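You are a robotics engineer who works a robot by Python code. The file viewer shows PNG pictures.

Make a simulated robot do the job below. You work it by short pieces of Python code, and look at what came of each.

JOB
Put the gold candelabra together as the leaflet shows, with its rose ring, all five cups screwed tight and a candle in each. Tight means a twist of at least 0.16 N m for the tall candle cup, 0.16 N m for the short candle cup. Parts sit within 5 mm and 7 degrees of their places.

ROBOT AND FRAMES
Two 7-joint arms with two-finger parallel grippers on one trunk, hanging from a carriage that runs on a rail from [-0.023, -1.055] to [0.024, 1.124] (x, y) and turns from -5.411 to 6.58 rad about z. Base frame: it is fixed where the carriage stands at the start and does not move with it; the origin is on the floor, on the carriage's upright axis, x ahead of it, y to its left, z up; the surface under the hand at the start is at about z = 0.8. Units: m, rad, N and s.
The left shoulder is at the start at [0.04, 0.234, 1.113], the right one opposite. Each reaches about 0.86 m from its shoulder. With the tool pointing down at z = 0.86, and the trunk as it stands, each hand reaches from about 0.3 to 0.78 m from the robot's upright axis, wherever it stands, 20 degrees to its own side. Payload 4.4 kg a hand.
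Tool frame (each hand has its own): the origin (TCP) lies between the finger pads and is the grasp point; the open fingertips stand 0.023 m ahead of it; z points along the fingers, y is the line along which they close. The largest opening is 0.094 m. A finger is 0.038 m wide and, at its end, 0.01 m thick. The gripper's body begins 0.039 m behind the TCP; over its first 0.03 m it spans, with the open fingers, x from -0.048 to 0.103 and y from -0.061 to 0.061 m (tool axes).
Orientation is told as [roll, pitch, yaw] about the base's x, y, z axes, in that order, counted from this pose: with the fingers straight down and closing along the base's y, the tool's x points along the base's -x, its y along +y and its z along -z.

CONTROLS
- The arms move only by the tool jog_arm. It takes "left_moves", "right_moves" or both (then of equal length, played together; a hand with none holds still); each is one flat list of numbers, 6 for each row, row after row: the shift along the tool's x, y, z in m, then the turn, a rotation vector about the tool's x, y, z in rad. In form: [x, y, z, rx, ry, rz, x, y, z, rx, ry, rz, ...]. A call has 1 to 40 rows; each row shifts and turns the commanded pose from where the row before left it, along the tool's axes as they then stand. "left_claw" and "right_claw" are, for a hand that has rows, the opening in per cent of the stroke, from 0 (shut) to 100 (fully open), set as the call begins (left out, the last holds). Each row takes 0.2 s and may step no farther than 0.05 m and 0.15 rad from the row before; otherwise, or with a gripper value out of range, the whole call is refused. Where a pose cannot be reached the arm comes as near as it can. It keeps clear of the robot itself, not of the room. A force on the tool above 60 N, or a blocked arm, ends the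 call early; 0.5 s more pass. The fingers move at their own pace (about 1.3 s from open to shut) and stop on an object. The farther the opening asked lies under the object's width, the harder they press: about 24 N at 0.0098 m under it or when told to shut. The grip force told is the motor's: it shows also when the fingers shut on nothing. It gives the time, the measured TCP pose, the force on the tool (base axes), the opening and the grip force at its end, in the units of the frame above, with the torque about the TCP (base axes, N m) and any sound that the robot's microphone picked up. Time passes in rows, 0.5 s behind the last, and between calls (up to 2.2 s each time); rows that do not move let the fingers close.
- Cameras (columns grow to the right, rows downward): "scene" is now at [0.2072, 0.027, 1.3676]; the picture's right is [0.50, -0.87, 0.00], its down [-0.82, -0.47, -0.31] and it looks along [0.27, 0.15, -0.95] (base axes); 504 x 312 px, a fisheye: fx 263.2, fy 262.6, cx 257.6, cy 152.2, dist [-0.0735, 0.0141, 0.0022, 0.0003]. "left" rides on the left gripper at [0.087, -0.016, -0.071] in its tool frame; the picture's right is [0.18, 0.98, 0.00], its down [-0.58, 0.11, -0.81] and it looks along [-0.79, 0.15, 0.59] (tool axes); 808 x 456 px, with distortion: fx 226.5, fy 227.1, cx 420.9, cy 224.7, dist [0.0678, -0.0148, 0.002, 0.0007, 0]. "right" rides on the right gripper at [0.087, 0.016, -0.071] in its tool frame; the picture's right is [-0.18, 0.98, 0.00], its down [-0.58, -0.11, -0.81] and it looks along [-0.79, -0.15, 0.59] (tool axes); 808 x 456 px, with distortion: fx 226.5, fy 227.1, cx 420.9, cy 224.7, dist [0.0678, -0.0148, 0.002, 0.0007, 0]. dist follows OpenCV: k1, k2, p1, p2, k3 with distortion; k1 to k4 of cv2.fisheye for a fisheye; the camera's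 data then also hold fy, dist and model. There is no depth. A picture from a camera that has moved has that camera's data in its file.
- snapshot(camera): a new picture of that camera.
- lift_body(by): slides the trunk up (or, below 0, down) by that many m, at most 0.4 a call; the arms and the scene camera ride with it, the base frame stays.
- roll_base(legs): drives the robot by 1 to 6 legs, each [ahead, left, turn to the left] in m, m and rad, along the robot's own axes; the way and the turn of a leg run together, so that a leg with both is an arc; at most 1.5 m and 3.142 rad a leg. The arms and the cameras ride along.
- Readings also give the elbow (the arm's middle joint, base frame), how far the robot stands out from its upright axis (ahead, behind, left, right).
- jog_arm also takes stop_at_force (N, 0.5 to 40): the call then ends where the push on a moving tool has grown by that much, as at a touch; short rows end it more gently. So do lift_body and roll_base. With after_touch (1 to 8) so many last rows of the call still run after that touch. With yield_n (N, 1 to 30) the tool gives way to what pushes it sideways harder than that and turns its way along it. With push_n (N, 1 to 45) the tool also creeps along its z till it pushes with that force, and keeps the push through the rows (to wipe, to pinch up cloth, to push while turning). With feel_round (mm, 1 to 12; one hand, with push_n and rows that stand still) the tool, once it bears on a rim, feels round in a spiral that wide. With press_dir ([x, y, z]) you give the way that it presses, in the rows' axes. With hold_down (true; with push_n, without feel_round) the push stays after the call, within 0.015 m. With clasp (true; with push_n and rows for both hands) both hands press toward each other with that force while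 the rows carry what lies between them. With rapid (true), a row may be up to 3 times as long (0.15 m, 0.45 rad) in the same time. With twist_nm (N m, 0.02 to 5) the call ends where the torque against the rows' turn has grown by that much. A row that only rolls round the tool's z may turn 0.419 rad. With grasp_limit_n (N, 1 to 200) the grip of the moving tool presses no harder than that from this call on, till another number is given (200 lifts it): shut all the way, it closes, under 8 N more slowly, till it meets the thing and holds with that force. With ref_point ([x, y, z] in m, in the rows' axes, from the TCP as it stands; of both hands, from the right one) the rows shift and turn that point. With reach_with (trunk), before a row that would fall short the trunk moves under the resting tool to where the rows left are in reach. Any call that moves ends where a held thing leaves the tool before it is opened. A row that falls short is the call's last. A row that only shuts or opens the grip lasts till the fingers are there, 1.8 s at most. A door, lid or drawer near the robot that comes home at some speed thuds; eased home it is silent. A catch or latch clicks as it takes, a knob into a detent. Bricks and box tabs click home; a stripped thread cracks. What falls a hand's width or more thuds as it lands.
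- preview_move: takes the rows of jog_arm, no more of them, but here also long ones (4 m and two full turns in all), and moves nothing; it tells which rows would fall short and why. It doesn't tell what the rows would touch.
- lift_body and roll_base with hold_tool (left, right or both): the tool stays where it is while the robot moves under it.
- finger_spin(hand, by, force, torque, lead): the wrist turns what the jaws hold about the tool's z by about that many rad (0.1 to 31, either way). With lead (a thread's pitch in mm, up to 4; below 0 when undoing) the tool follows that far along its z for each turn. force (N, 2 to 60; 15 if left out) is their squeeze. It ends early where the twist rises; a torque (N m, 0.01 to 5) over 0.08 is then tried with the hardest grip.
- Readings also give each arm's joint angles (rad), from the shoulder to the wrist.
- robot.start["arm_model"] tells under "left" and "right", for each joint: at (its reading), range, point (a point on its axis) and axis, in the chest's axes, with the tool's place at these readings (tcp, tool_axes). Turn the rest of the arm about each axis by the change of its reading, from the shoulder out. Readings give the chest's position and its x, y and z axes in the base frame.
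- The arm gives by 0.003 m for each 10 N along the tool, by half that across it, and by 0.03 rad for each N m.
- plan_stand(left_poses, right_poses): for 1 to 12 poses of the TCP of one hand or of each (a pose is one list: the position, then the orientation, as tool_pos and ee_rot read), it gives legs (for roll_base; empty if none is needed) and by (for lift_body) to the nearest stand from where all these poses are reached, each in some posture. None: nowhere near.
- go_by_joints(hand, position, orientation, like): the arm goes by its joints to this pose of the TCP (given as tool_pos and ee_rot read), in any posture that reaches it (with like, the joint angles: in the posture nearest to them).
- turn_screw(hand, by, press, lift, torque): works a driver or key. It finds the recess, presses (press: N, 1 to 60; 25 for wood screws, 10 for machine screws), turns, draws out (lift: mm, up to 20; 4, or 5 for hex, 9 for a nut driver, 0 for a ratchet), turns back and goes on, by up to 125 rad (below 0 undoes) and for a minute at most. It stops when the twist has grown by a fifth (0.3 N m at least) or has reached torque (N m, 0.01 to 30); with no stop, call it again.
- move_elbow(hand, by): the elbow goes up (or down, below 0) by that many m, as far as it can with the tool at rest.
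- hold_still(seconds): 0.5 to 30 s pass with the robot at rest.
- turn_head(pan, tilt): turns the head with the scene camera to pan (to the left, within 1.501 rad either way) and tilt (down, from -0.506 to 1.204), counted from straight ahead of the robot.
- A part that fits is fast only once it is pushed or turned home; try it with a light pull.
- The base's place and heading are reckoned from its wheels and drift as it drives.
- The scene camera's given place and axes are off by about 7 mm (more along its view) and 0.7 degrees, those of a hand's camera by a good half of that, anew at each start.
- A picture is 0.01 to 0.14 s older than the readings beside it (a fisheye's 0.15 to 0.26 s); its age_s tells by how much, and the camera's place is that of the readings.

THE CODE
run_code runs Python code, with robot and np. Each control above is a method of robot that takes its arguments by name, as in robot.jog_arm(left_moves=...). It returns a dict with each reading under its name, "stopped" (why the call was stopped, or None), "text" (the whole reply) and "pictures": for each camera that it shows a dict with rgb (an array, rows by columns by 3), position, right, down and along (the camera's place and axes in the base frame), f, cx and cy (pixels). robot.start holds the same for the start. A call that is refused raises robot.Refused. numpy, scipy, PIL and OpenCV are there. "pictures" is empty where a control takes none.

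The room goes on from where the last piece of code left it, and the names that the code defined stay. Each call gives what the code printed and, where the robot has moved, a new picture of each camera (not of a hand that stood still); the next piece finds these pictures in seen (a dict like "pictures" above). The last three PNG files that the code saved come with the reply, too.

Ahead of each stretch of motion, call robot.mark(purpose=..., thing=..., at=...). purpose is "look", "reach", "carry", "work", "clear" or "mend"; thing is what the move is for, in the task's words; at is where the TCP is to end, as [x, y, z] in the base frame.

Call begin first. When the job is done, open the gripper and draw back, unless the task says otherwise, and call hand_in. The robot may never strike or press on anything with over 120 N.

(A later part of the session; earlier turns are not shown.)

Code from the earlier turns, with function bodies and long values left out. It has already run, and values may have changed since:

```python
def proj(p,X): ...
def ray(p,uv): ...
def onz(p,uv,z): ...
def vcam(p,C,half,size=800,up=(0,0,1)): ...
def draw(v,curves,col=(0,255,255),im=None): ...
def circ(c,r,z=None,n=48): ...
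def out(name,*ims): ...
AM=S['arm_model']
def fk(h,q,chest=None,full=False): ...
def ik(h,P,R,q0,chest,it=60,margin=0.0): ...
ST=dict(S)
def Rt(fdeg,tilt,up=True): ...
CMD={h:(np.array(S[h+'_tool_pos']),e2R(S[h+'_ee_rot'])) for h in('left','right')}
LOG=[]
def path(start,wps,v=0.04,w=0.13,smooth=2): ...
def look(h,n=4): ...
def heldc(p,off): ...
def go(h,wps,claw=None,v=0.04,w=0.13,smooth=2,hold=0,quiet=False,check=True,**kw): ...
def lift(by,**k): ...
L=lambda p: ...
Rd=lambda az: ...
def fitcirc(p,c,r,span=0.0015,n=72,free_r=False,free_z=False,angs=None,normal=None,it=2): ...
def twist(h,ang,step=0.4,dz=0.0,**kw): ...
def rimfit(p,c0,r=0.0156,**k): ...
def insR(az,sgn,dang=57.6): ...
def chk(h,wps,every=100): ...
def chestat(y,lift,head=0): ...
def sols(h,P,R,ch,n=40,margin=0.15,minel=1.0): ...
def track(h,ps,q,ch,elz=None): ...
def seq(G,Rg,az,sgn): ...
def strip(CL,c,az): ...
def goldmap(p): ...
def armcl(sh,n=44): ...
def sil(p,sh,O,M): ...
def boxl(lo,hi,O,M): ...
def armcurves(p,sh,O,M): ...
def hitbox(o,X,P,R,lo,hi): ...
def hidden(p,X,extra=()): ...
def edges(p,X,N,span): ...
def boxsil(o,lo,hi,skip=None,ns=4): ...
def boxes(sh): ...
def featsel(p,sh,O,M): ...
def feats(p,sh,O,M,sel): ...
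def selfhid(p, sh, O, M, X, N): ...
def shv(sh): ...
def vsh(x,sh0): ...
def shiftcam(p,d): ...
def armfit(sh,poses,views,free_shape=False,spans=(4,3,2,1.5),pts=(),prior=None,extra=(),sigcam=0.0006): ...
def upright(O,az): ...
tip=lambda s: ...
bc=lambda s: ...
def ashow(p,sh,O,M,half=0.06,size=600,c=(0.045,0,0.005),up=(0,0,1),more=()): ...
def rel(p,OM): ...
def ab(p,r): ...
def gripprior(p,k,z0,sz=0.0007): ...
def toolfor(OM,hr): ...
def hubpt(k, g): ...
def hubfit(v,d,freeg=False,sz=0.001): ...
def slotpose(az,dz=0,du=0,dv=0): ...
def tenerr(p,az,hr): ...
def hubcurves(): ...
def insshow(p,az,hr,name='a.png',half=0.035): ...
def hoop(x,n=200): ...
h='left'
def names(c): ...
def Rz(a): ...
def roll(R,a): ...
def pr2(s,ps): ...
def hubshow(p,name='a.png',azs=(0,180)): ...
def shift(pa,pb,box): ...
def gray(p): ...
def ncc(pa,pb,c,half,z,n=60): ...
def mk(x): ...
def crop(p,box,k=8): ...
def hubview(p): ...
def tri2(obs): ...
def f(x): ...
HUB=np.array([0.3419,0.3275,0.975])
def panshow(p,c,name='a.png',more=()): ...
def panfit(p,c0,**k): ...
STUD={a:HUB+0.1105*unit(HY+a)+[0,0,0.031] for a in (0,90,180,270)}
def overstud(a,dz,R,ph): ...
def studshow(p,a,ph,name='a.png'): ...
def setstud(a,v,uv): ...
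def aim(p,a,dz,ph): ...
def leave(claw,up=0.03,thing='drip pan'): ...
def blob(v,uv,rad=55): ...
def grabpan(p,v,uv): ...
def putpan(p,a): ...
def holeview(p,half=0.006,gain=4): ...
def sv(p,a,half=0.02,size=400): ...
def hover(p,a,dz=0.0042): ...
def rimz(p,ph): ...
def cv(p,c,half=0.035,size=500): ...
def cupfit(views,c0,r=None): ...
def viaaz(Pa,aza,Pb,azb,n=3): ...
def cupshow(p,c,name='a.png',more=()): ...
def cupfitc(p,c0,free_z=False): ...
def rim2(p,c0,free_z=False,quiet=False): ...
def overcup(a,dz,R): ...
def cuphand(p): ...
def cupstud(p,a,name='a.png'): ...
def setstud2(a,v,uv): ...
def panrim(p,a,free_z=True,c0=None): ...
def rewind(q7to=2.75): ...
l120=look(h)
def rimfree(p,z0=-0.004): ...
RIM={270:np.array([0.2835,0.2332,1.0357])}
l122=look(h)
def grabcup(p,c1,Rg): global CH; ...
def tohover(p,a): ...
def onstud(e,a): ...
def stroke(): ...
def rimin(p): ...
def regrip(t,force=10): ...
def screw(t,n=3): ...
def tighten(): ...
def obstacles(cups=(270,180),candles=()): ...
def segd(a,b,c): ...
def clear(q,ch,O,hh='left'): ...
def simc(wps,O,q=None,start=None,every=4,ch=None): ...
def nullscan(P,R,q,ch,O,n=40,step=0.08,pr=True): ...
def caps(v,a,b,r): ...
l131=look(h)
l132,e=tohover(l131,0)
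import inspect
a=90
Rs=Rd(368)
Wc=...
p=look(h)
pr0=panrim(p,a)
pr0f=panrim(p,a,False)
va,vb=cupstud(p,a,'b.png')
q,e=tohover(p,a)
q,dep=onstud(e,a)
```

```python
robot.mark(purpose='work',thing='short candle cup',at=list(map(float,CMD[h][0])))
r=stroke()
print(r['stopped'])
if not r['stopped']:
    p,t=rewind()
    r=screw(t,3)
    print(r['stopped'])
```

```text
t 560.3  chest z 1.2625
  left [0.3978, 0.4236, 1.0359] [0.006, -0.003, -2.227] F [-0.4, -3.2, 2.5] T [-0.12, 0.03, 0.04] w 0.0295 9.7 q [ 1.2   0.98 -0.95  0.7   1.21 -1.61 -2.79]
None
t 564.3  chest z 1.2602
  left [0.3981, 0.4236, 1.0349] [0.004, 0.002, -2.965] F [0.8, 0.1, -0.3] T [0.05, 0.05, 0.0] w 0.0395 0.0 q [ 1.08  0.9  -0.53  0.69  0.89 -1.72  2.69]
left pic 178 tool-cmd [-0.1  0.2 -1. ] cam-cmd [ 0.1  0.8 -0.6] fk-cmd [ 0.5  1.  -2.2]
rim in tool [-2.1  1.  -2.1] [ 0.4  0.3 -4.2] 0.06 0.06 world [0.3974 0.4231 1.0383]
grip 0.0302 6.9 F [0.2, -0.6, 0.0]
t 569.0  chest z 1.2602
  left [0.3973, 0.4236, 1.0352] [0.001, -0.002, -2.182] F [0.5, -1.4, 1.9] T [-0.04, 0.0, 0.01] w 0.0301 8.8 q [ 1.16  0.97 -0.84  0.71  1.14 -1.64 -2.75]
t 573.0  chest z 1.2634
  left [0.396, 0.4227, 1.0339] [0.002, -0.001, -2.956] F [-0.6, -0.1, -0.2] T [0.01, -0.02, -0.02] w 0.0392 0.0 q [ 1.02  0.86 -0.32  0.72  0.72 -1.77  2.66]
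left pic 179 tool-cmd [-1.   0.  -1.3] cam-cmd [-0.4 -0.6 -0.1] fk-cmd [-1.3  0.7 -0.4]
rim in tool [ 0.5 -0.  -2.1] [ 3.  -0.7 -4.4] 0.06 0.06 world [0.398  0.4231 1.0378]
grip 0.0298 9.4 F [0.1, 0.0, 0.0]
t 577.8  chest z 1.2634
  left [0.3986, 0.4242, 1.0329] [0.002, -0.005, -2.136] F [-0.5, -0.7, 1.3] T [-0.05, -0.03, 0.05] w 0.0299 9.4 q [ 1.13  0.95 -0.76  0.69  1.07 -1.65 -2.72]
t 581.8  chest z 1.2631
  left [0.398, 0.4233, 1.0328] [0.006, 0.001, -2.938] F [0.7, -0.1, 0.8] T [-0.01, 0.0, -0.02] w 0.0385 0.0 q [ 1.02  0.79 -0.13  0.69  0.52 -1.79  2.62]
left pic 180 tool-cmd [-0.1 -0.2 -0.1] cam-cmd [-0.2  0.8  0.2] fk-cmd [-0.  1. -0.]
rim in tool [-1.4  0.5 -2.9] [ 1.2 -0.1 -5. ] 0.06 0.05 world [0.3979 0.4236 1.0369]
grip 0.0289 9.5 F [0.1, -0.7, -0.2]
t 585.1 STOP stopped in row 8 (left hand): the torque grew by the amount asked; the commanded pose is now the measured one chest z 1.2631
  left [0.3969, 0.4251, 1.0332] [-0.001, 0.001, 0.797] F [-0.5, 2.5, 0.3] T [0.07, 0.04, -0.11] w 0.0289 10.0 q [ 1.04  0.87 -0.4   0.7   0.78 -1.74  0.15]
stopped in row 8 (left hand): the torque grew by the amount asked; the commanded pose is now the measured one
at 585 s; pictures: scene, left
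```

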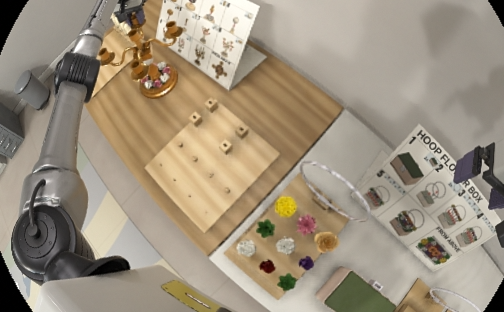

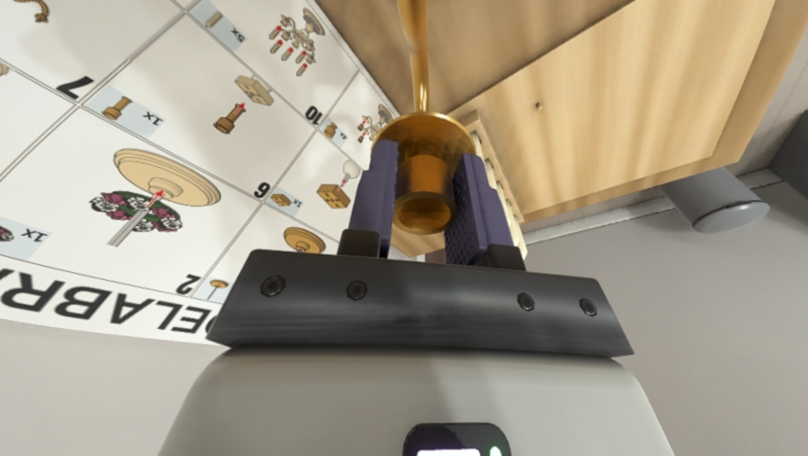

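```python
p,RIM[a]=tighten()
print(ST['text'] if 'text' in ST else '')
print(RIM)
```

```text
t 596.1 STOP the twist at the wrist rose to the torque asked for chest z 1.2631
  left [0.3988, 0.422, 1.0341] [-0.007, -0.009, 0.548] F [0.2, -0.3, -1.1] T [0.03, -0.02, -0.04] w 0.0449 0.0 q [ 1.05  0.88 -0.42  0.7   0.8  -1.73 -0.1 ]
  >> fingers rolled: 0.192 | strokes: 2 | stopped: the twist at the wrist rose to the torque asked for
left pic 181 tool-cmd [0. 0. 0.] cam-cmd [ 1.3  1.1 -0.2] fk-cmd [-0.2  2.1 -0.1]
rim in tool [ 0.6  0.3 -1.6] [ 1.6  0.2 -2.4] 0.06 0.07 world [0.3984 0.4222 1.036 ]
time: 596.1
left_tool_pos: [0.3988, 0.422, 1.0341]
left_ee_rot: [-0.007, -0.009, 0.548]
left_ft_force: [0.2, -0.3, -1.1]
left_mean force: [0.27, 0.33, 0.04]
left_torque: [0.03, -0.02, -0.04]
left_gripper_width: 0.0449
left_gripper_force: 0.0
left_joint angles: [1.047, 0.878, -0.417, 0.702, 0.801, -1.731, -0.099]
left_elbow: [0.153, 0.2112, 1.1626]
right_tool_pos: [0.4558, -0.5067, 1.242]
right_ee_rot: [-0.001, 0.001, 0.206]
right_ft_force: [0.0, -0.5, 0.3]
right_mean force: [0.17, 0.16, -0.17]
right_torque: [-0.03, 0.01, 0.0]
right_gripper_width: 0.0939
right_gripper_force: 0.1
right_joint angles: [1.759, 0.972, -1.365, 2.096, 1.852, -1.826, 1.171]
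right_elbow: [0.369, -0.8064, 1.3124]
trunk travel left (down, up): [-0.4, 0.37]
robot x, y, heading: [-0.0063, -0.3483, 0.206]
stands out: [0.606, 0.094, 0.727, 0.598]
chest position: [-0.0078, -0.3478, 1.2631]
chest axes: [[0.9789, 0.2044, 0.0], [-0.2044, 0.9789, 0.0], [0.0, 0.0, 1.0]]
head pan, tilt: [0.52, 1.253]
fingers rolled: 0.192
strokes: 2
stopped: the twist at the wrist rose to the torque asked for
{270: array([0.2835, 0.2332, 1.0357]), 180: array([0.2471, 0.3847, 1.0354]), 0: array([0.4362, 0.27  , 1.0361]), 90: array([0.3984, 0.4222, 1.036 ])}
at 596 s; pictures: scene, left, a.png
```

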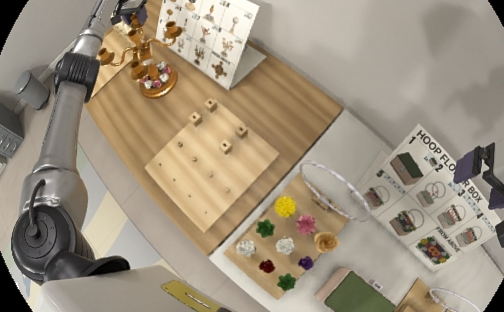

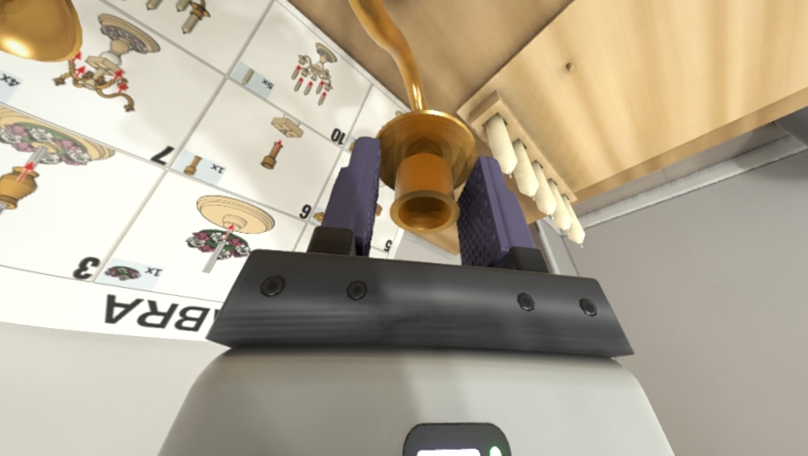

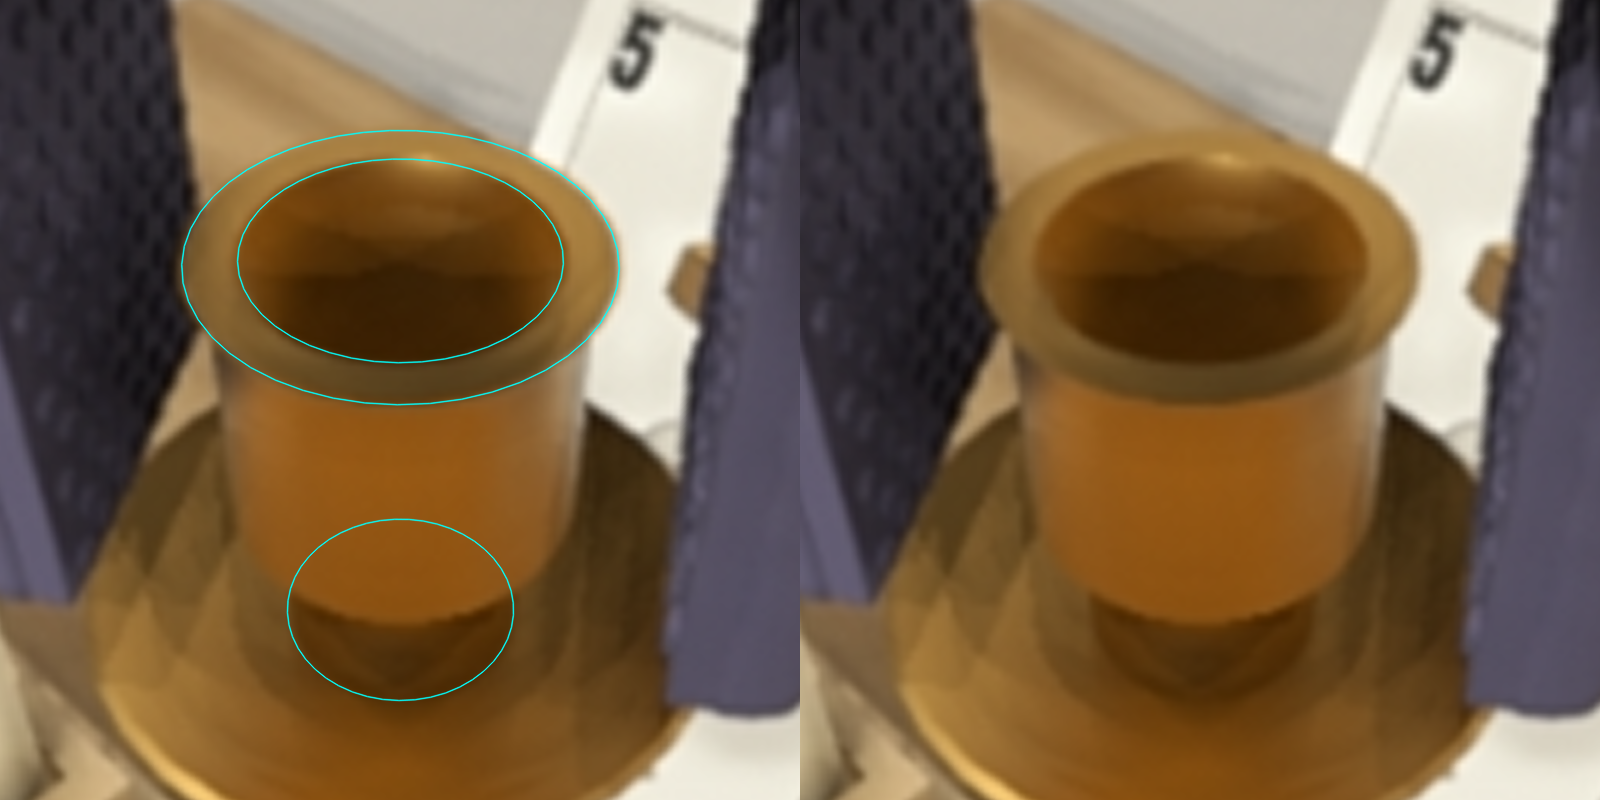

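```python
l181=p
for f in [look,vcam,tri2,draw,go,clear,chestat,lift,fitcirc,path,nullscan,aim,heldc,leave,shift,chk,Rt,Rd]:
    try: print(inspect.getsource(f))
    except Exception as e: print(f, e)
vs=[vcam(x,np.array([0.40,0.64,0.88]),0.15,700) for x in (l181,l131,l132,l122)]
out('a.png',vs[0],vs[1]); out('b.png',vs[2],vs[3])
for x in (l181,l131,l132,l122,l120): print(x['position'])
```

```text
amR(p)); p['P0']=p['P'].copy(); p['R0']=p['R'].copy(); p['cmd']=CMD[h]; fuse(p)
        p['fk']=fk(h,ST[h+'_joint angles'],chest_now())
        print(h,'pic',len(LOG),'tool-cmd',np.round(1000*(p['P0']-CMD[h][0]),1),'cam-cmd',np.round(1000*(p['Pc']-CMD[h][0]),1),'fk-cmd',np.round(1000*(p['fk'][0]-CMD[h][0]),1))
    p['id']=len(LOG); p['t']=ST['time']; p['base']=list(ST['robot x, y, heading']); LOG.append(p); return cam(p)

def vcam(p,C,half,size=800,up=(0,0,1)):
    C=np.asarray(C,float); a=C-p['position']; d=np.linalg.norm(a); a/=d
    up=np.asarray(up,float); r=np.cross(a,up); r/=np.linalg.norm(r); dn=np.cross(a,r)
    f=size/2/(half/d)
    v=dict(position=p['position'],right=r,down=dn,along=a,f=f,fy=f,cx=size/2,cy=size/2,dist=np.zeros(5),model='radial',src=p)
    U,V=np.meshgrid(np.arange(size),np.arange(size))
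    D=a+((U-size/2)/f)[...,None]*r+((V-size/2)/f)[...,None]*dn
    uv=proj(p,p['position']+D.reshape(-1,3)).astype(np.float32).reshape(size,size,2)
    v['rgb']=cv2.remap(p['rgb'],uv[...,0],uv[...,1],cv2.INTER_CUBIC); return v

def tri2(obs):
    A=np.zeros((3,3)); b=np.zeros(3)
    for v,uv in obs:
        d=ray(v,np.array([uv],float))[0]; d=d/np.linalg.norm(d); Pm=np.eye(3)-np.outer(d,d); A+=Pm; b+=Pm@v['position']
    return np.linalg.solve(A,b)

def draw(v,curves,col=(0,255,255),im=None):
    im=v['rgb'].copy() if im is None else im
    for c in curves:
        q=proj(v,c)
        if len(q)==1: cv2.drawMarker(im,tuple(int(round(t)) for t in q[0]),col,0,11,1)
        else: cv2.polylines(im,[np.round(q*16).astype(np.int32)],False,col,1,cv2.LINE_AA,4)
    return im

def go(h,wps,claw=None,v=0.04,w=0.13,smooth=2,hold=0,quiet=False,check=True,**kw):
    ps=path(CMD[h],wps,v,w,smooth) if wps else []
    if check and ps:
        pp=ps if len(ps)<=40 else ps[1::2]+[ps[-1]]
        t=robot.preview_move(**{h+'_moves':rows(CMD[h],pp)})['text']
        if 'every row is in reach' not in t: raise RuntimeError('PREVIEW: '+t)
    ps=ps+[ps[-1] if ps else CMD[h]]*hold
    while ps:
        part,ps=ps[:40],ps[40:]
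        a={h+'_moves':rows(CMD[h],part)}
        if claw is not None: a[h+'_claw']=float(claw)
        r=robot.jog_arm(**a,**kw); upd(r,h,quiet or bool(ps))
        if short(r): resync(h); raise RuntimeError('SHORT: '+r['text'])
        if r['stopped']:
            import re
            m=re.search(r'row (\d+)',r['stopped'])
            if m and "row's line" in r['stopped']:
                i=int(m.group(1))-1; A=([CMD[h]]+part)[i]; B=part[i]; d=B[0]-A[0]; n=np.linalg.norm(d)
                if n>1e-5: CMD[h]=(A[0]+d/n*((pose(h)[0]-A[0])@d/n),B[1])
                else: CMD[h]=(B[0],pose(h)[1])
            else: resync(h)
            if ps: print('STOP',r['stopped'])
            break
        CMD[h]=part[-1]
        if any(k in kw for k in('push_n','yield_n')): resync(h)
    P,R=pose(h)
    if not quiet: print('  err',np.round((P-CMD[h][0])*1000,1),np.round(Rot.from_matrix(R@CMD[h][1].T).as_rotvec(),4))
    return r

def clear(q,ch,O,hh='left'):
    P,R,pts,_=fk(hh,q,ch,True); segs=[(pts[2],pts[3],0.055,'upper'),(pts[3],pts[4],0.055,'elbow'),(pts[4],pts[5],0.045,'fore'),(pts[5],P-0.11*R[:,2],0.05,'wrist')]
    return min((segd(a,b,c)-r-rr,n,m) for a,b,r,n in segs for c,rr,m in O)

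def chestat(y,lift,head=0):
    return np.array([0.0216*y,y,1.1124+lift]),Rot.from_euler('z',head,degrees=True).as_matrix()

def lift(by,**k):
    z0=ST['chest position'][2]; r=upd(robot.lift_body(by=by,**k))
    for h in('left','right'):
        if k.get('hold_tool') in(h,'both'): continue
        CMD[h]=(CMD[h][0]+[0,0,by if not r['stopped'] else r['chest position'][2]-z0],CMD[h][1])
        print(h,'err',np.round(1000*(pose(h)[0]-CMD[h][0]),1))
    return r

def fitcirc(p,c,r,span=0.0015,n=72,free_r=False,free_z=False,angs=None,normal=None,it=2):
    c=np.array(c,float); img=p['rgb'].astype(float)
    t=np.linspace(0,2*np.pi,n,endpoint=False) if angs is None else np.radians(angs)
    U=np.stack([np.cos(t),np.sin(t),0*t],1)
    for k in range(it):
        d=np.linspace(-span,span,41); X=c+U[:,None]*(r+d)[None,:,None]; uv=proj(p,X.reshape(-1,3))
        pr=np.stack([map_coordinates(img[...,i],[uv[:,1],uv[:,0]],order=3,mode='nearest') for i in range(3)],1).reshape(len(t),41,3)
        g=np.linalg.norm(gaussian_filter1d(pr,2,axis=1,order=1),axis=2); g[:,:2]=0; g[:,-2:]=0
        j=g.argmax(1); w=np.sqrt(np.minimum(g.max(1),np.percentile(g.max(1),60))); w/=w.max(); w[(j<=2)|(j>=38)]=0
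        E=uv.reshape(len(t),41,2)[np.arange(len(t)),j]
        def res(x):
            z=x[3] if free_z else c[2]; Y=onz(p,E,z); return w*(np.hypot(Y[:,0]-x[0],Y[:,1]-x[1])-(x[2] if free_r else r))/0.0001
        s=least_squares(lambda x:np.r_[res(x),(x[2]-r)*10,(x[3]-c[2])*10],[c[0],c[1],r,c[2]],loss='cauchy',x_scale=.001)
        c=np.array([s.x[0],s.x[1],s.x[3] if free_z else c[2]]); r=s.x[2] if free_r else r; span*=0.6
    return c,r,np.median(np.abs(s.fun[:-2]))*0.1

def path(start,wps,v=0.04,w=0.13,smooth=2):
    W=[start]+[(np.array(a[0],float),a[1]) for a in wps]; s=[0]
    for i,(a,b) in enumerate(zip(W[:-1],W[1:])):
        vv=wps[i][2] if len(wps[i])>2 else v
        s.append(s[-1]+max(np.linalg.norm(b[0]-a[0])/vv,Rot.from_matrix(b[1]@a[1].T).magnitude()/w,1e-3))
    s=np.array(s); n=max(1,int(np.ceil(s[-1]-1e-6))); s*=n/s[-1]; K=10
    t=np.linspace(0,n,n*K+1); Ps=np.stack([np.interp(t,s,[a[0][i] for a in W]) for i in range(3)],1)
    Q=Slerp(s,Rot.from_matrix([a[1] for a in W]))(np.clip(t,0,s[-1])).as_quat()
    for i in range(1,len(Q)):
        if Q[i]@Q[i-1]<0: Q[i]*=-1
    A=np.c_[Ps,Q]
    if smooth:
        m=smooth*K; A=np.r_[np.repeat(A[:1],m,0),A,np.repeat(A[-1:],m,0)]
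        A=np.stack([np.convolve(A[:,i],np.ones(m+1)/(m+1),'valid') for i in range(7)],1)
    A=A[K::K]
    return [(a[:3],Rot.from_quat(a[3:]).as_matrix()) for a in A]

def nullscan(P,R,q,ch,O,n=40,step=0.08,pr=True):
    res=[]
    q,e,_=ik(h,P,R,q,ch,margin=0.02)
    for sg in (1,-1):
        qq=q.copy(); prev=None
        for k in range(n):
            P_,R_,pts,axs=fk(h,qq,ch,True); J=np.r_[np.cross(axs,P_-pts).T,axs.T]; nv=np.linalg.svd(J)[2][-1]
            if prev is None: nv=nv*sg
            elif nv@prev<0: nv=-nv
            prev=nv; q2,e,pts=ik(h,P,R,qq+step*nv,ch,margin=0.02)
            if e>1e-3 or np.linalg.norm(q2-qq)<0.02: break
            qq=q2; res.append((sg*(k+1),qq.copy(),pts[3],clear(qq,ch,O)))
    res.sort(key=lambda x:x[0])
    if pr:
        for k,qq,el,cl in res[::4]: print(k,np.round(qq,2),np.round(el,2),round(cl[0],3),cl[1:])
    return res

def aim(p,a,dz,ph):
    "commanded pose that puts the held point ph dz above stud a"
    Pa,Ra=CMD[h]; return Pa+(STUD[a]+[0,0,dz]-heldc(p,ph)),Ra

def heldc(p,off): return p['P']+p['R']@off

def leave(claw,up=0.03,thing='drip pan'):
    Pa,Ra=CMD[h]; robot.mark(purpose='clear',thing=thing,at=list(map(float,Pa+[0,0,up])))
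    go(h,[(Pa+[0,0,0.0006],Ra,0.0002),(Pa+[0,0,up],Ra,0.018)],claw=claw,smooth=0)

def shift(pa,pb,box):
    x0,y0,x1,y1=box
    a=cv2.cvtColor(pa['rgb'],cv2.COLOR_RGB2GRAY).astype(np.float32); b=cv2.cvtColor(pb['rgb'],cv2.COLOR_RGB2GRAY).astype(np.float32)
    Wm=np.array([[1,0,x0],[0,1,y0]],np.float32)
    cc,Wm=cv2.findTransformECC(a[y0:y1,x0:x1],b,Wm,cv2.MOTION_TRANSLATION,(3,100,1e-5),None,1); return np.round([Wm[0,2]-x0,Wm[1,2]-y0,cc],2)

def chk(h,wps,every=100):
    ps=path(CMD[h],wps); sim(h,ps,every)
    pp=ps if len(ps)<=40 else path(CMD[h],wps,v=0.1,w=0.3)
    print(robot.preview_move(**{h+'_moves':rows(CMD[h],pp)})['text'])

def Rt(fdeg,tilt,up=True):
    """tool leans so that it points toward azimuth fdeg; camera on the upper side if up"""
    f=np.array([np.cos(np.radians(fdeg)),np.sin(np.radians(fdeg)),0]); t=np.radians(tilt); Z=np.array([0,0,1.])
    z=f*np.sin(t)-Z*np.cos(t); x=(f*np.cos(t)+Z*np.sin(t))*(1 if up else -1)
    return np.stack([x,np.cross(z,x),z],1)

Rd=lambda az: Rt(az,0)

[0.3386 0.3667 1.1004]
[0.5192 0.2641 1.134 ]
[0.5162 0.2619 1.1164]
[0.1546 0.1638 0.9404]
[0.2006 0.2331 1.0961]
at 596 s; pictures: a.png, b.png
```

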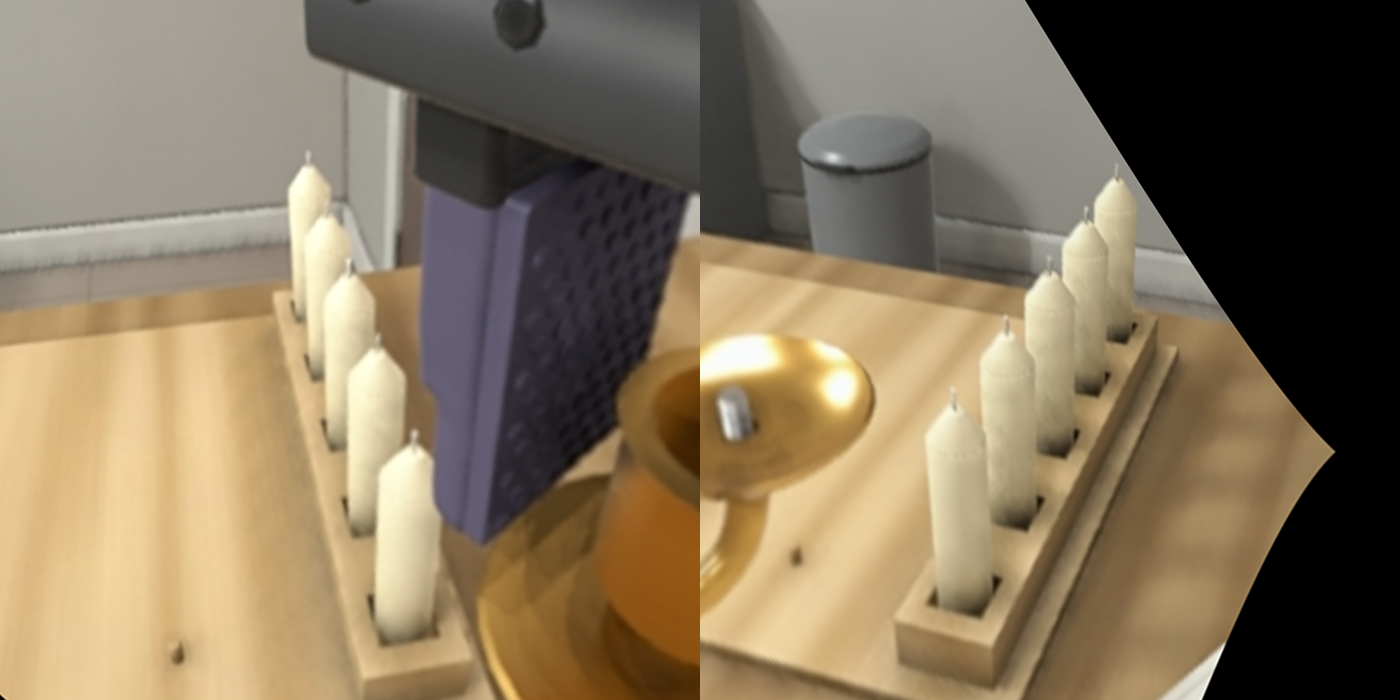

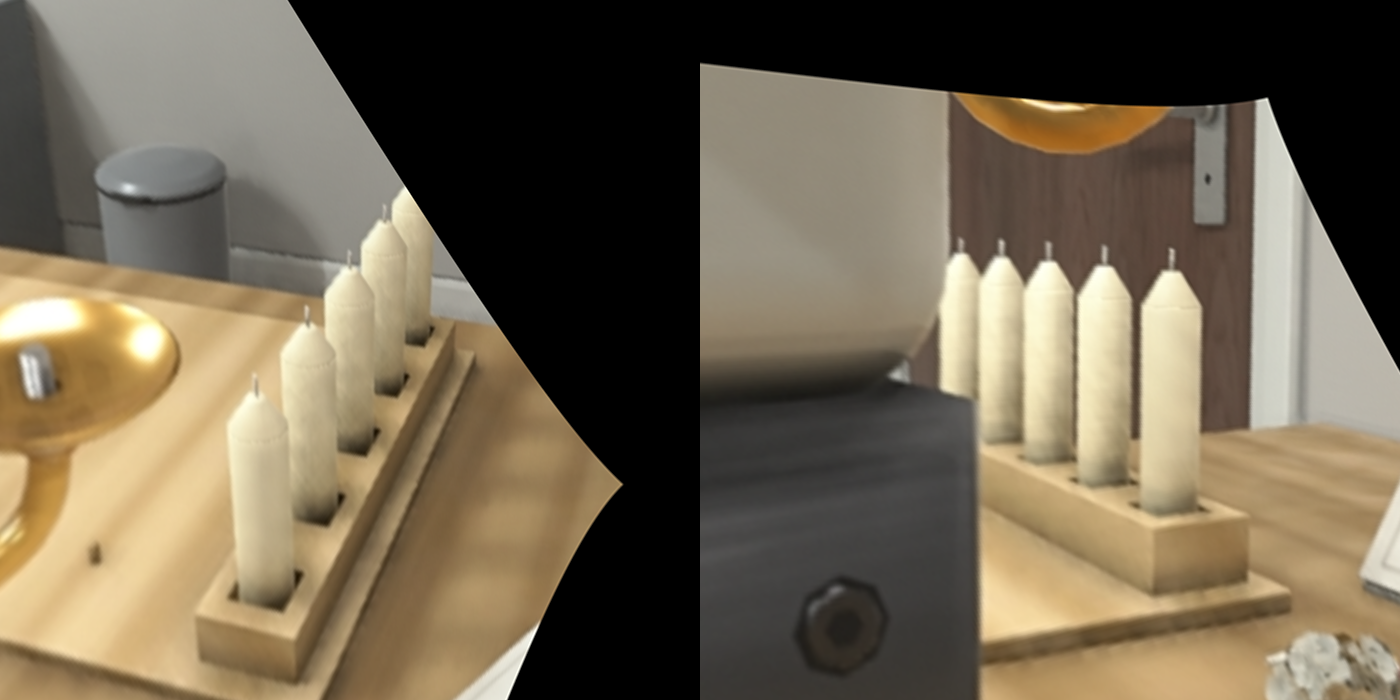

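```python
t181=[(414,447),(378,349),(349,275),(327,214),(309,165)]
t131=[(254,407),(307,333),(350,271),(386,221),(416,177)]
t122=[(472,272),(404,266),(349,261),(302,257),(261,253)]
CAN=[]
for i in range(5):
    X=tri2([(vs[0],t181[i]),(vs[1],t131[i]),(vs[3],t122[i])]); CAN.append(X)
    print(X, [np.round(proj(v,X[None])[0]-np.array(t[i]),1) for v,t in((vs[0],t181),(vs[1],t131),(vs[3],t122))])
# wick top, rack corners
print('wick',tri2([(vs[0],(414,431)),(vs[1],(254,388)),(vs[3],(472,249))]))
print('rack top',tri2([(vs[0],(362,677)),(vs[1],(196,622)),(vs[3],(455,528))]),tri2([(vs[0],(472,660)),(vs[1],(295,643)),(vs[3],(549,515))]))
print('rack bottom',tri2([(vs[1],(198,664)),(vs[3],(455,592))]))
d=np.linalg.norm(CAN[0]+[0,0,-.03]-vs[3]['position']); print('dia',(501-441)/vs[3]['f']*d, 'cone h',(303-272)/vs[3]['f']*d)
def candle_curves(tip,rc=0.011,hc=0.0125,L=0.105):
    return [circ(tip,0.003,tip[2]),circ(tip,rc,tip[2]-hc),circ(tip,rc,0.834)]
cv_=sum([candle_curves(x) for x in CAN],[])
out('a.png',draw(vs[0],cv_),draw(vs[3],cv_))
```

```text
[0.3977 0.5408 0.9179] [array([-0.7,  1.3]), array([ 0.8, -1. ]), array([ 0.4, -0.1])]
[0.3988 0.591  0.9179] [array([-1. ,  0.8]), array([ 0.5, -1. ]), array([0.8, 0.2])]
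[0.3998 0.6405 0.918 ] [array([ 0.1, -0.3]), array([-0.2,  0.3]), array([-0.1,  0. ])]
[0.4009 0.6904 0.9181] [array([0.3, 0.7]), array([ 0.1, -0.6]), array([-0.3, -0.1])]
[0.4018 0.74   0.9184] [array([0. , 0.7]), array([ 0.3, -0.4]), array([-0.2, -0.2])]
wick [0.3976 0.5407 0.9257]
rack top [0.378  0.5192 0.8316] [0.417  0.5182 0.8323]
rack bottom [0.378  0.5181 0.8098]
dia 0.02154337655946354 cone h 0.011130744555722829
at 596 s; pictures: a.png
```

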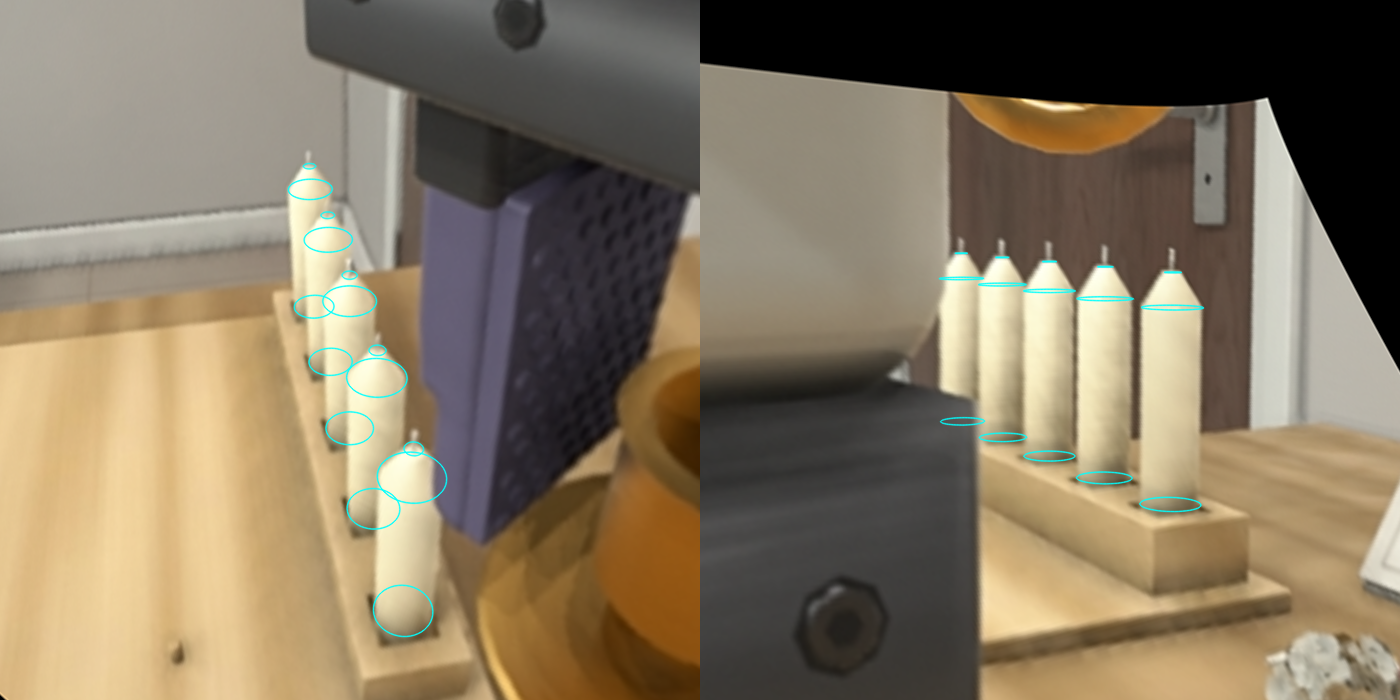

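```python
print([ (j['range']) for j in AM['left']['joints']] if 'joints' in AM['left'] else AM['left'])
RIM['c']=np.array([HUB[0],HUB[1],1.057])
q0=np.array(ST['left_joint angles'])
def test(y,lf,hd,az,pr=False):
    ch=chestat(y,lf,hd); res=[]
    T_=[(CAN[4]+[0,0,-0.023],'k4'),(CAN[0]+[0,0,-0.023],'k0')]+[(RIM[k]+[0,0,dz],'%s'%k) for k in (0,90,'c',180,270) for dz in (0.063,0.105)]
    for P,n in T_:
        q=q0.copy(); Pa,Ra=fk(h,q,ch)[:2]
        for pp,rr in path((Pa,Ra),[(P,Rd(az))],v=0.06,w=0.3,smooth=0): q,e,pts=ik(h,pp,rr,q,ch,margin=0.02)
        res.append((n,q,e,pts[3]))
        if pr: print(n,np.round(P,3),np.round(q,2),round(e,4),np.round(pts[3],2))
    return res
for y,lf in ((-0.03,0.15),(-0.03,0.25),(-0.03,0.32)):
    print(y,lf); test(y,lf,11.8,211,True)
```

```text
{'at': [1.79176, 1.39975, -1.30202, 1.92754, 1.79193, -2.0101, 0.58346], 'range': [[-1.15192, 2.96706], [-0.40143, 2.56563], [-2.56563, 2.56563], [0.03491, 2.51327], [-2.86234, 2.86234], [-2.00713, 2.00713], [-3.00197, 3.00197]], 'point': [[0.04, 0.1614, 0.0], [0.04, 0.2343, 0.0], [0.0587, 0.3451, 0.0042], [0.1293, 0.5983, 0.0286], [0.2224, 0.5735, 0.0791], [0.3898, 0.4633, 0.1731], [0.3898, 0.4633, 0.1181]], 'axis': [[0.0, -1.0, 0.0], [-0.2192, 0.0, 0.9757], [-0.166, -0.9854, -0.0373], [0.4666, -0.0452, -0.8833], [-0.756, 0.4979, -0.4248], [-0.5502, -0.8351, 0.0004], [0.0006, 0.0001, 1.0]], 'slides': [False, False, False, False, False, False, False], 'tcp': [0.3897, 0.4633, 0.0111], 'tool_axes': [[-1.0, -0.0009, 0.0006], [-0.0009, 1.0, -0.0001], [-0.0006, -0.0001, -1.0]]}
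-0.03 0.15
k4 [0.402 0.74  0.895] [ 1.09  0.71 -0.46  0.18  0.75 -1.34 -0.3 ] 0.0004 [0.21 0.49 1.15]
k0 [0.398 0.541 0.895] [ 0.44  0.81 -0.32  1.46  0.87 -1.7   0.47] 0.0 [0.07 0.5  1.04]
0 [0.436 0.27  1.099] [ 1.1   0.7  -0.94  1.94  1.32 -1.98  1.41] 0.0 [0.22 0.48 1.14]
0 [0.436 0.27  1.141] [ 1.24  0.72 -1.    1.93  1.44 -1.97  1.45] 0.0 [0.23 0.49 1.18]
90 [0.398 0.422 1.099] [ 0.89  0.97 -0.65  1.9   1.3  -1.99  1.03] 0.0001 [0.12 0.54 1.14]
90 [0.398 0.422 1.141] [ 1.1   1.03 -0.82  1.89  1.44 -1.96  1.08] 0.0001 [0.12 0.55 1.18]
c [0.342 0.328 1.12 ] [ 0.98  0.97 -0.78  2.21  1.47 -1.99  1.43] 0.0001 [0.13 0.54 1.15]
c [0.342 0.328 1.162] [ 1.2   1.01 -0.92  2.2   1.61 -1.95  1.46] 0.0001 [0.14 0.55 1.2 ]
180 [0.247 0.385 1.098] [ 0.38  1.18 -0.2   2.41  1.47 -1.98  1.27] 0.0001 [0.   0.56 1.14]
180 [0.247 0.385 1.14 ] [ 0.59  1.25 -0.3   2.4   1.62 -1.98  1.32] 0.0 [0.01 0.57 1.17]
270 [0.284 0.233 1.099] [ 1.01  0.84 -0.93  2.47  1.49 -1.98  1.83] 0.0001 [0.17 0.51 1.13]
270 [0.284 0.233 1.141] [ 1.19  0.86 -0.98  2.46  1.65 -1.95  1.88] 0.0001 [0.18 0.52 1.18]
-0.03 0.25
k4 [0.402 0.74  0.895] [ 0.85  0.72 -0.5   0.36  0.89 -1.21 -0.2 ] 0.0347 [0.17 0.49 1.19]
k0 [0.398 0.541 0.895] [ 0.41  0.71 -0.38  1.23  0.79 -1.48  0.38] 0.0 [0.08 0.47 1.11]
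0 [0.436 0.27  1.099] [ 0.77  0.6  -0.77  1.89  1.01 -1.98  1.24] 0.0 [0.19 0.45 1.15]
0 [0.436 0.27  1.141] [ 0.92  0.66 -0.87  1.92  1.16 -1.96  1.33] 0.0 [0.2  0.47 1.19]
90 [0.398 0.422 1.099] [ 0.57  0.82 -0.44  1.85  1.02 -1.95  0.89] 0.0 [0.1  0.5  1.15]
90 [0.398 0.422 1.141] [ 0.7   0.9  -0.54  1.88  1.15 -1.96  0.96] 0.0 [0.11 0.52 1.19]
c [0.342 0.328 1.12 ] [ 0.61  0.88 -0.62  2.19  1.16 -1.96  1.28] 0.0001 [0.1  0.51 1.17]
c [0.342 0.328 1.162] [ 0.76  0.92 -0.69  2.21  1.29 -1.97  1.35] 0.0 [0.11 0.53 1.2 ]
180 [0.247 0.385 1.098] [ 0.05  0.95 -0.08  2.36  1.09 -1.98  1.06] 0.0001 [-0.03  0.51  1.14]
180 [0.247 0.385 1.14 ] [ 0.16  1.05 -0.11  2.39  1.25 -1.98  1.16] 0.0001 [-0.02  0.54  1.18]
270 [0.284 0.233 1.099] [ 0.6   0.78 -0.83  2.41  1.09 -1.99  1.61] 0.0001 [0.11 0.49 1.14]
270 [0.284 0.233 1.141] [ 0.78  0.82 -0.89  2.45  1.26 -1.98  1.72] 0.0001 [0.14 0.5  1.18]
-0.03 0.32
k4 [0.402 0.74  0.895] [ 0.82  0.66 -0.54  0.22  0.94 -1.04 -0.25] 0.0613 [0.18 0.47 1.24]
k0 [0.398 0.541 0.895] [ 0.44  0.62 -0.42  0.99  0.74 -1.31  0.29] 0.0 [0.1  0.44 1.16]
0 [0.436 0.27  1.099] [ 0.55  0.47 -0.59  1.82  0.72 -1.98  1.04] 0.0 [0.16 0.4  1.15]
0 [0.436 0.27  1.141] [ 0.68  0.55 -0.7   1.87  0.9  -1.98  1.17] 0.0 [0.17 0.43 1.19]
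90 [0.398 0.422 1.099] [ 0.43  0.72 -0.37  1.78  0.84 -1.88  0.77] 0.0 [0.08 0.47 1.18]
90 [0.398 0.422 1.141] [ 0.48  0.73 -0.34  1.83  0.89 -1.98  0.8 ] 0.0 [0.1  0.48 1.19]
c [0.342 0.328 1.12 ] [ 0.37  0.74 -0.49  2.12  0.9  -1.96  1.11] 0.0 [0.07 0.47 1.18]
c [0.342 0.328 1.162] [ 0.49  0.81 -0.54  2.16  1.04 -1.99  1.2 ] 0.0 [0.09 0.49 1.21]
180 [0.247 0.385 1.098] [-0.06  0.91 -0.16  2.27  0.92 -1.82  0.98] 0.0001 [-0.05  0.5   1.2 ]
180 [0.247 0.385 1.14 ] [-0.    0.94 -0.11  2.33  1.02 -1.92  1.03] 0.0001 [-0.04  0.51  1.21]
270 [0.284 0.233 1.099] [ 0.33  0.69 -0.72  2.32  0.81 -1.97  1.39] 0.0001 [0.06 0.45 1.16]
270 [0.284 0.233 1.141] [ 0.49  0.75 -0.79  2.38  0.98 -1.98  1.53] 0.0001 [0.09 0.47 1.19]
at 596 s; pictures: none, as the robot has not moved
```

```python
for y,lf,hd in ((0.2,0.38,11.8),(0.28,0.40,11.8),(0.22,0.42,0)):
    print(y,lf,hd); test(y,lf,hd,110,True)
```

```text
0.2 0.38 11.8
k4 [0.402 0.74  0.895] [ 0.51  0.59 -0.7   0.82  0.88 -1.1  -1.42] 0.0001 [0.13 0.66 1.22]
k0 [0.398 0.541 0.895] [ 0.4   0.5  -0.87  1.27  0.67 -1.24 -0.87] 0.0 [0.11 0.62 1.19]
0 [0.436 0.27  1.099] [ 0.68  0.16 -1.1   1.64  0.69 -1.8  -0.28] 0.0 [0.23 0.52 1.21]
0 [0.436 0.27  1.141] [ 0.73  0.16 -1.08  1.71  0.74 -1.89 -0.23] 0.0 [0.24 0.52 1.22]
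90 [0.398 0.422 1.099] [ 0.55  0.5  -0.92  1.88  0.75 -1.79 -0.45] 0.0 [0.15 0.63 1.21]
90 [0.398 0.422 1.141] [ 0.6   0.51 -0.9   1.95  0.82 -1.88 -0.4 ] 0.0 [0.17 0.64 1.22]
c [0.342 0.328 1.12 ] [ 0.53  0.37 -1.05  2.05  0.69 -1.93 -0.19] 0.0 [0.16 0.59 1.19]
c [0.342 0.328 1.162] [ 0.64  0.39 -1.09  2.12  0.82 -1.97 -0.08] 0.0 [0.19 0.6  1.22]
180 [0.247 0.385 1.098] [ 0.28  0.59 -0.99  2.3   0.59 -1.89 -0.22] 0.0 [0.06 0.64 1.18]
180 [0.247 0.385 1.14 ] [ 0.4   0.61 -1.03  2.39  0.71 -1.95 -0.1 ] 0.0 [0.09 0.66 1.2 ]
270 [0.284 0.233 1.099] [ 0.47  0.2  -1.24  2.04  0.55 -1.95 -0.01] 0.0 [0.16 0.52 1.16]
270 [0.284 0.233 1.141] [ 0.63  0.21 -1.32  2.11  0.73 -1.97  0.17] 0.0 [0.21 0.53 1.2 ]
0.28 0.4 11.8
k4 [0.402 0.74  0.895] [ 0.44  0.55 -0.77  0.98  0.79 -1.11 -1.2 ] 0.0001 [0.12 0.72 1.22]
k0 [0.398 0.541 0.895] [ 0.4   0.38 -0.96  1.24  0.58 -1.23 -0.74] 0.0 [0.13 0.66 1.19]
0 [0.436 0.27  1.099] [ 0.69 -0.01 -1.18  1.47  0.63 -1.74 -0.22] 0.0 [0.25 0.53 1.23]
0 [0.436 0.27  1.141] [ 0.74 -0.01 -1.17  1.55  0.69 -1.83 -0.17] 0.0 [0.26 0.54 1.24]
90 [0.398 0.422 1.099] [ 0.56  0.35 -1.04  1.81  0.67 -1.79 -0.34] 0.0 [0.18 0.66 1.22]
90 [0.398 0.422 1.141] [ 0.61  0.35 -1.02  1.89  0.73 -1.88 -0.29] 0.0 [0.19 0.66 1.23]
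c [0.342 0.328 1.12 ] [ 0.55  0.2  -1.17  1.91  0.62 -1.9  -0.1 ] 0.0 [0.19 0.6  1.2 ]
c [0.342 0.328 1.162] [ 0.64  0.2  -1.19  1.99  0.73 -1.96 -0.  ] 0.0 [0.22 0.61 1.22]
180 [0.247 0.385 1.098] [ 0.32  0.41 -1.16  2.19  0.48 -1.91 -0.11] 0.0 [0.09 0.66 1.18]
180 [0.247 0.385 1.14 ] [ 0.47  0.42 -1.23  2.28  0.63 -1.96  0.04] 0.0 [0.14 0.68 1.2 ]
270 [0.284 0.233 1.099] [ 0.48  0.02 -1.34  1.84  0.5  -1.9   0.05] 0.0 [0.18 0.53 1.18]
270 [0.284 0.233 1.141] [ 0.62  0.02 -1.4   1.92  0.67 -1.93  0.21] 0.0 [0.22 0.54 1.21]
0.22 0.42 0
k4 [0.402 0.74  0.895] [ 0.26  0.71 -0.58  0.89  0.94 -0.98 -1.33] 0.0001 [0.15 0.69 1.26]
k0 [0.398 0.541 0.895] [ 0.22  0.6  -0.78  1.29  0.66 -1.11 -0.76] 0.0 [0.14 0.65 1.22]
0 [0.436 0.27  1.099] [ 0.56  0.3  -1.02  1.7   0.63 -1.74 -0.19] 0.0 [0.25 0.54 1.23]
0 [0.436 0.27  1.141] [ 0.61  0.31 -1.    1.78  0.69 -1.83 -0.15] 0.0 [0.27 0.54 1.24]
90 [0.398 0.422 1.099] [ 0.36  0.65 -0.82  1.95  0.7  -1.69 -0.34] 0.0 [0.18 0.66 1.25]
90 [0.398 0.422 1.141] [ 0.41  0.66 -0.8   2.04  0.76 -1.78 -0.3 ] 0.0 [0.19 0.67 1.26]
c [0.342 0.328 1.12 ] [ 0.38  0.49 -0.98  2.09  0.61 -1.84 -0.1 ] 0.0 [0.19 0.61 1.22]
c [0.342 0.328 1.162] [ 0.43  0.49 -0.96  2.17  0.69 -1.94 -0.04] 0.0 [0.2  0.61 1.23]
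180 [0.247 0.385 1.098] [ 0.08  0.68 -0.92  2.3   0.47 -1.76 -0.11] 0.0 [0.09 0.67 1.23]
180 [0.247 0.385 1.14 ] [ 0.14  0.68 -0.91  2.4   0.54 -1.87 -0.06] 0.0 [0.11 0.67 1.23]
270 [0.284 0.233 1.099] [ 0.35  0.3  -1.17  2.03  0.46 -1.87  0.07] 0.0 [0.18 0.54 1.19]
270 [0.284 0.233 1.141] [ 0.41  0.29 -1.17  2.12  0.53 -1.97  0.13] 0.0 [0.2  0.53 1.2 ]
at 596 s; pictures: none, as the robot has not moved
```

```python
print(onz(vs[0],np.array([[100,250],[300,232]],float),0.0), onz(vs[1],np.array([[80,228],[480,305]],float),0.0))
# which pictures look upward?
best=[]
for x in LOG:
    if 'along' in x:
        d=ray(x,np.array([[20,440],[790,440],[20,20],[790,20],[404,20]],float)) if x['rgb'].shape[1]>600 else None
        if d is not None:
            d=d/np.linalg.norm(d,axis=1)[:,None]; k=d[:,2].argmax(); best.append((round(d[k,2],2),x['id'],np.round(d[k],2),np.round(x['position'],2)))
best.sort(key=lambda t:-t[0]); print(*best[:14],sep='\n')
ids=[b[1] for b in best[:40:10]]
out('a.png',*[LOG[i]['rgb'] for i in ids[:2]]); out('b.png',*[LOG[i]['rgb'] for i in ids[2:]])
```

```text
[[0.1186 2.2683 0.    ]
 [0.627  2.2461 0.    ]] [[-0.7661  2.2504  0.    ]
 [ 0.1888  2.1846  0.    ]]
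(np.float64(0.33), 70, array([0.89, 0.3 , 0.33]), array([0.3 , 0.26, 1.05]))
(np.float64(0.33), 71, array([0.89, 0.3 , 0.33]), array([0.3 , 0.26, 1.05]))
(np.float64(0.33), 73, array([0.9 , 0.3 , 0.33]), array([0.3 , 0.26, 1.05]))
(np.float64(0.32), 65, array([0.89, 0.32, 0.32]), array([0.31, 0.25, 1.09]))
(np.float64(0.32), 67, array([0.89, 0.31, 0.32]), array([0.31, 0.26, 1.07]))
(np.float64(0.32), 68, array([0.9 , 0.31, 0.32]), array([0.3 , 0.26, 1.05]))
(np.float64(0.32), 69, array([0.9 , 0.3 , 0.32]), array([0.3 , 0.26, 1.05]))
(np.float64(0.32), 72, array([0.9 , 0.31, 0.32]), array([0.3 , 0.26, 1.07]))
(np.float64(0.32), 74, array([0.9 , 0.3 , 0.32]), array([0.3 , 0.26, 1.05]))
(np.float64(0.32), 75, array([0.9 , 0.31, 0.32]), array([0.31, 0.26, 1.05]))
(np.float64(0.32), 76, array([0.9 , 0.3 , 0.32]), array([0.3 , 0.26, 1.05]))
(np.float64(0.32), 77, array([0.9 , 0.31, 0.32]), array([0.28, 0.22, 1.06]))
(np.float64(0.23), 82, array([-0.39,  0.89,  0.23]), array([0.27, 0.26, 1.09]))
(np.float64(0.23), 83, array([-0.38,  0.9 ,  0.23]), array([0.28, 0.26, 1.07]))
at 596 s; pictures: a.png, b.png
```

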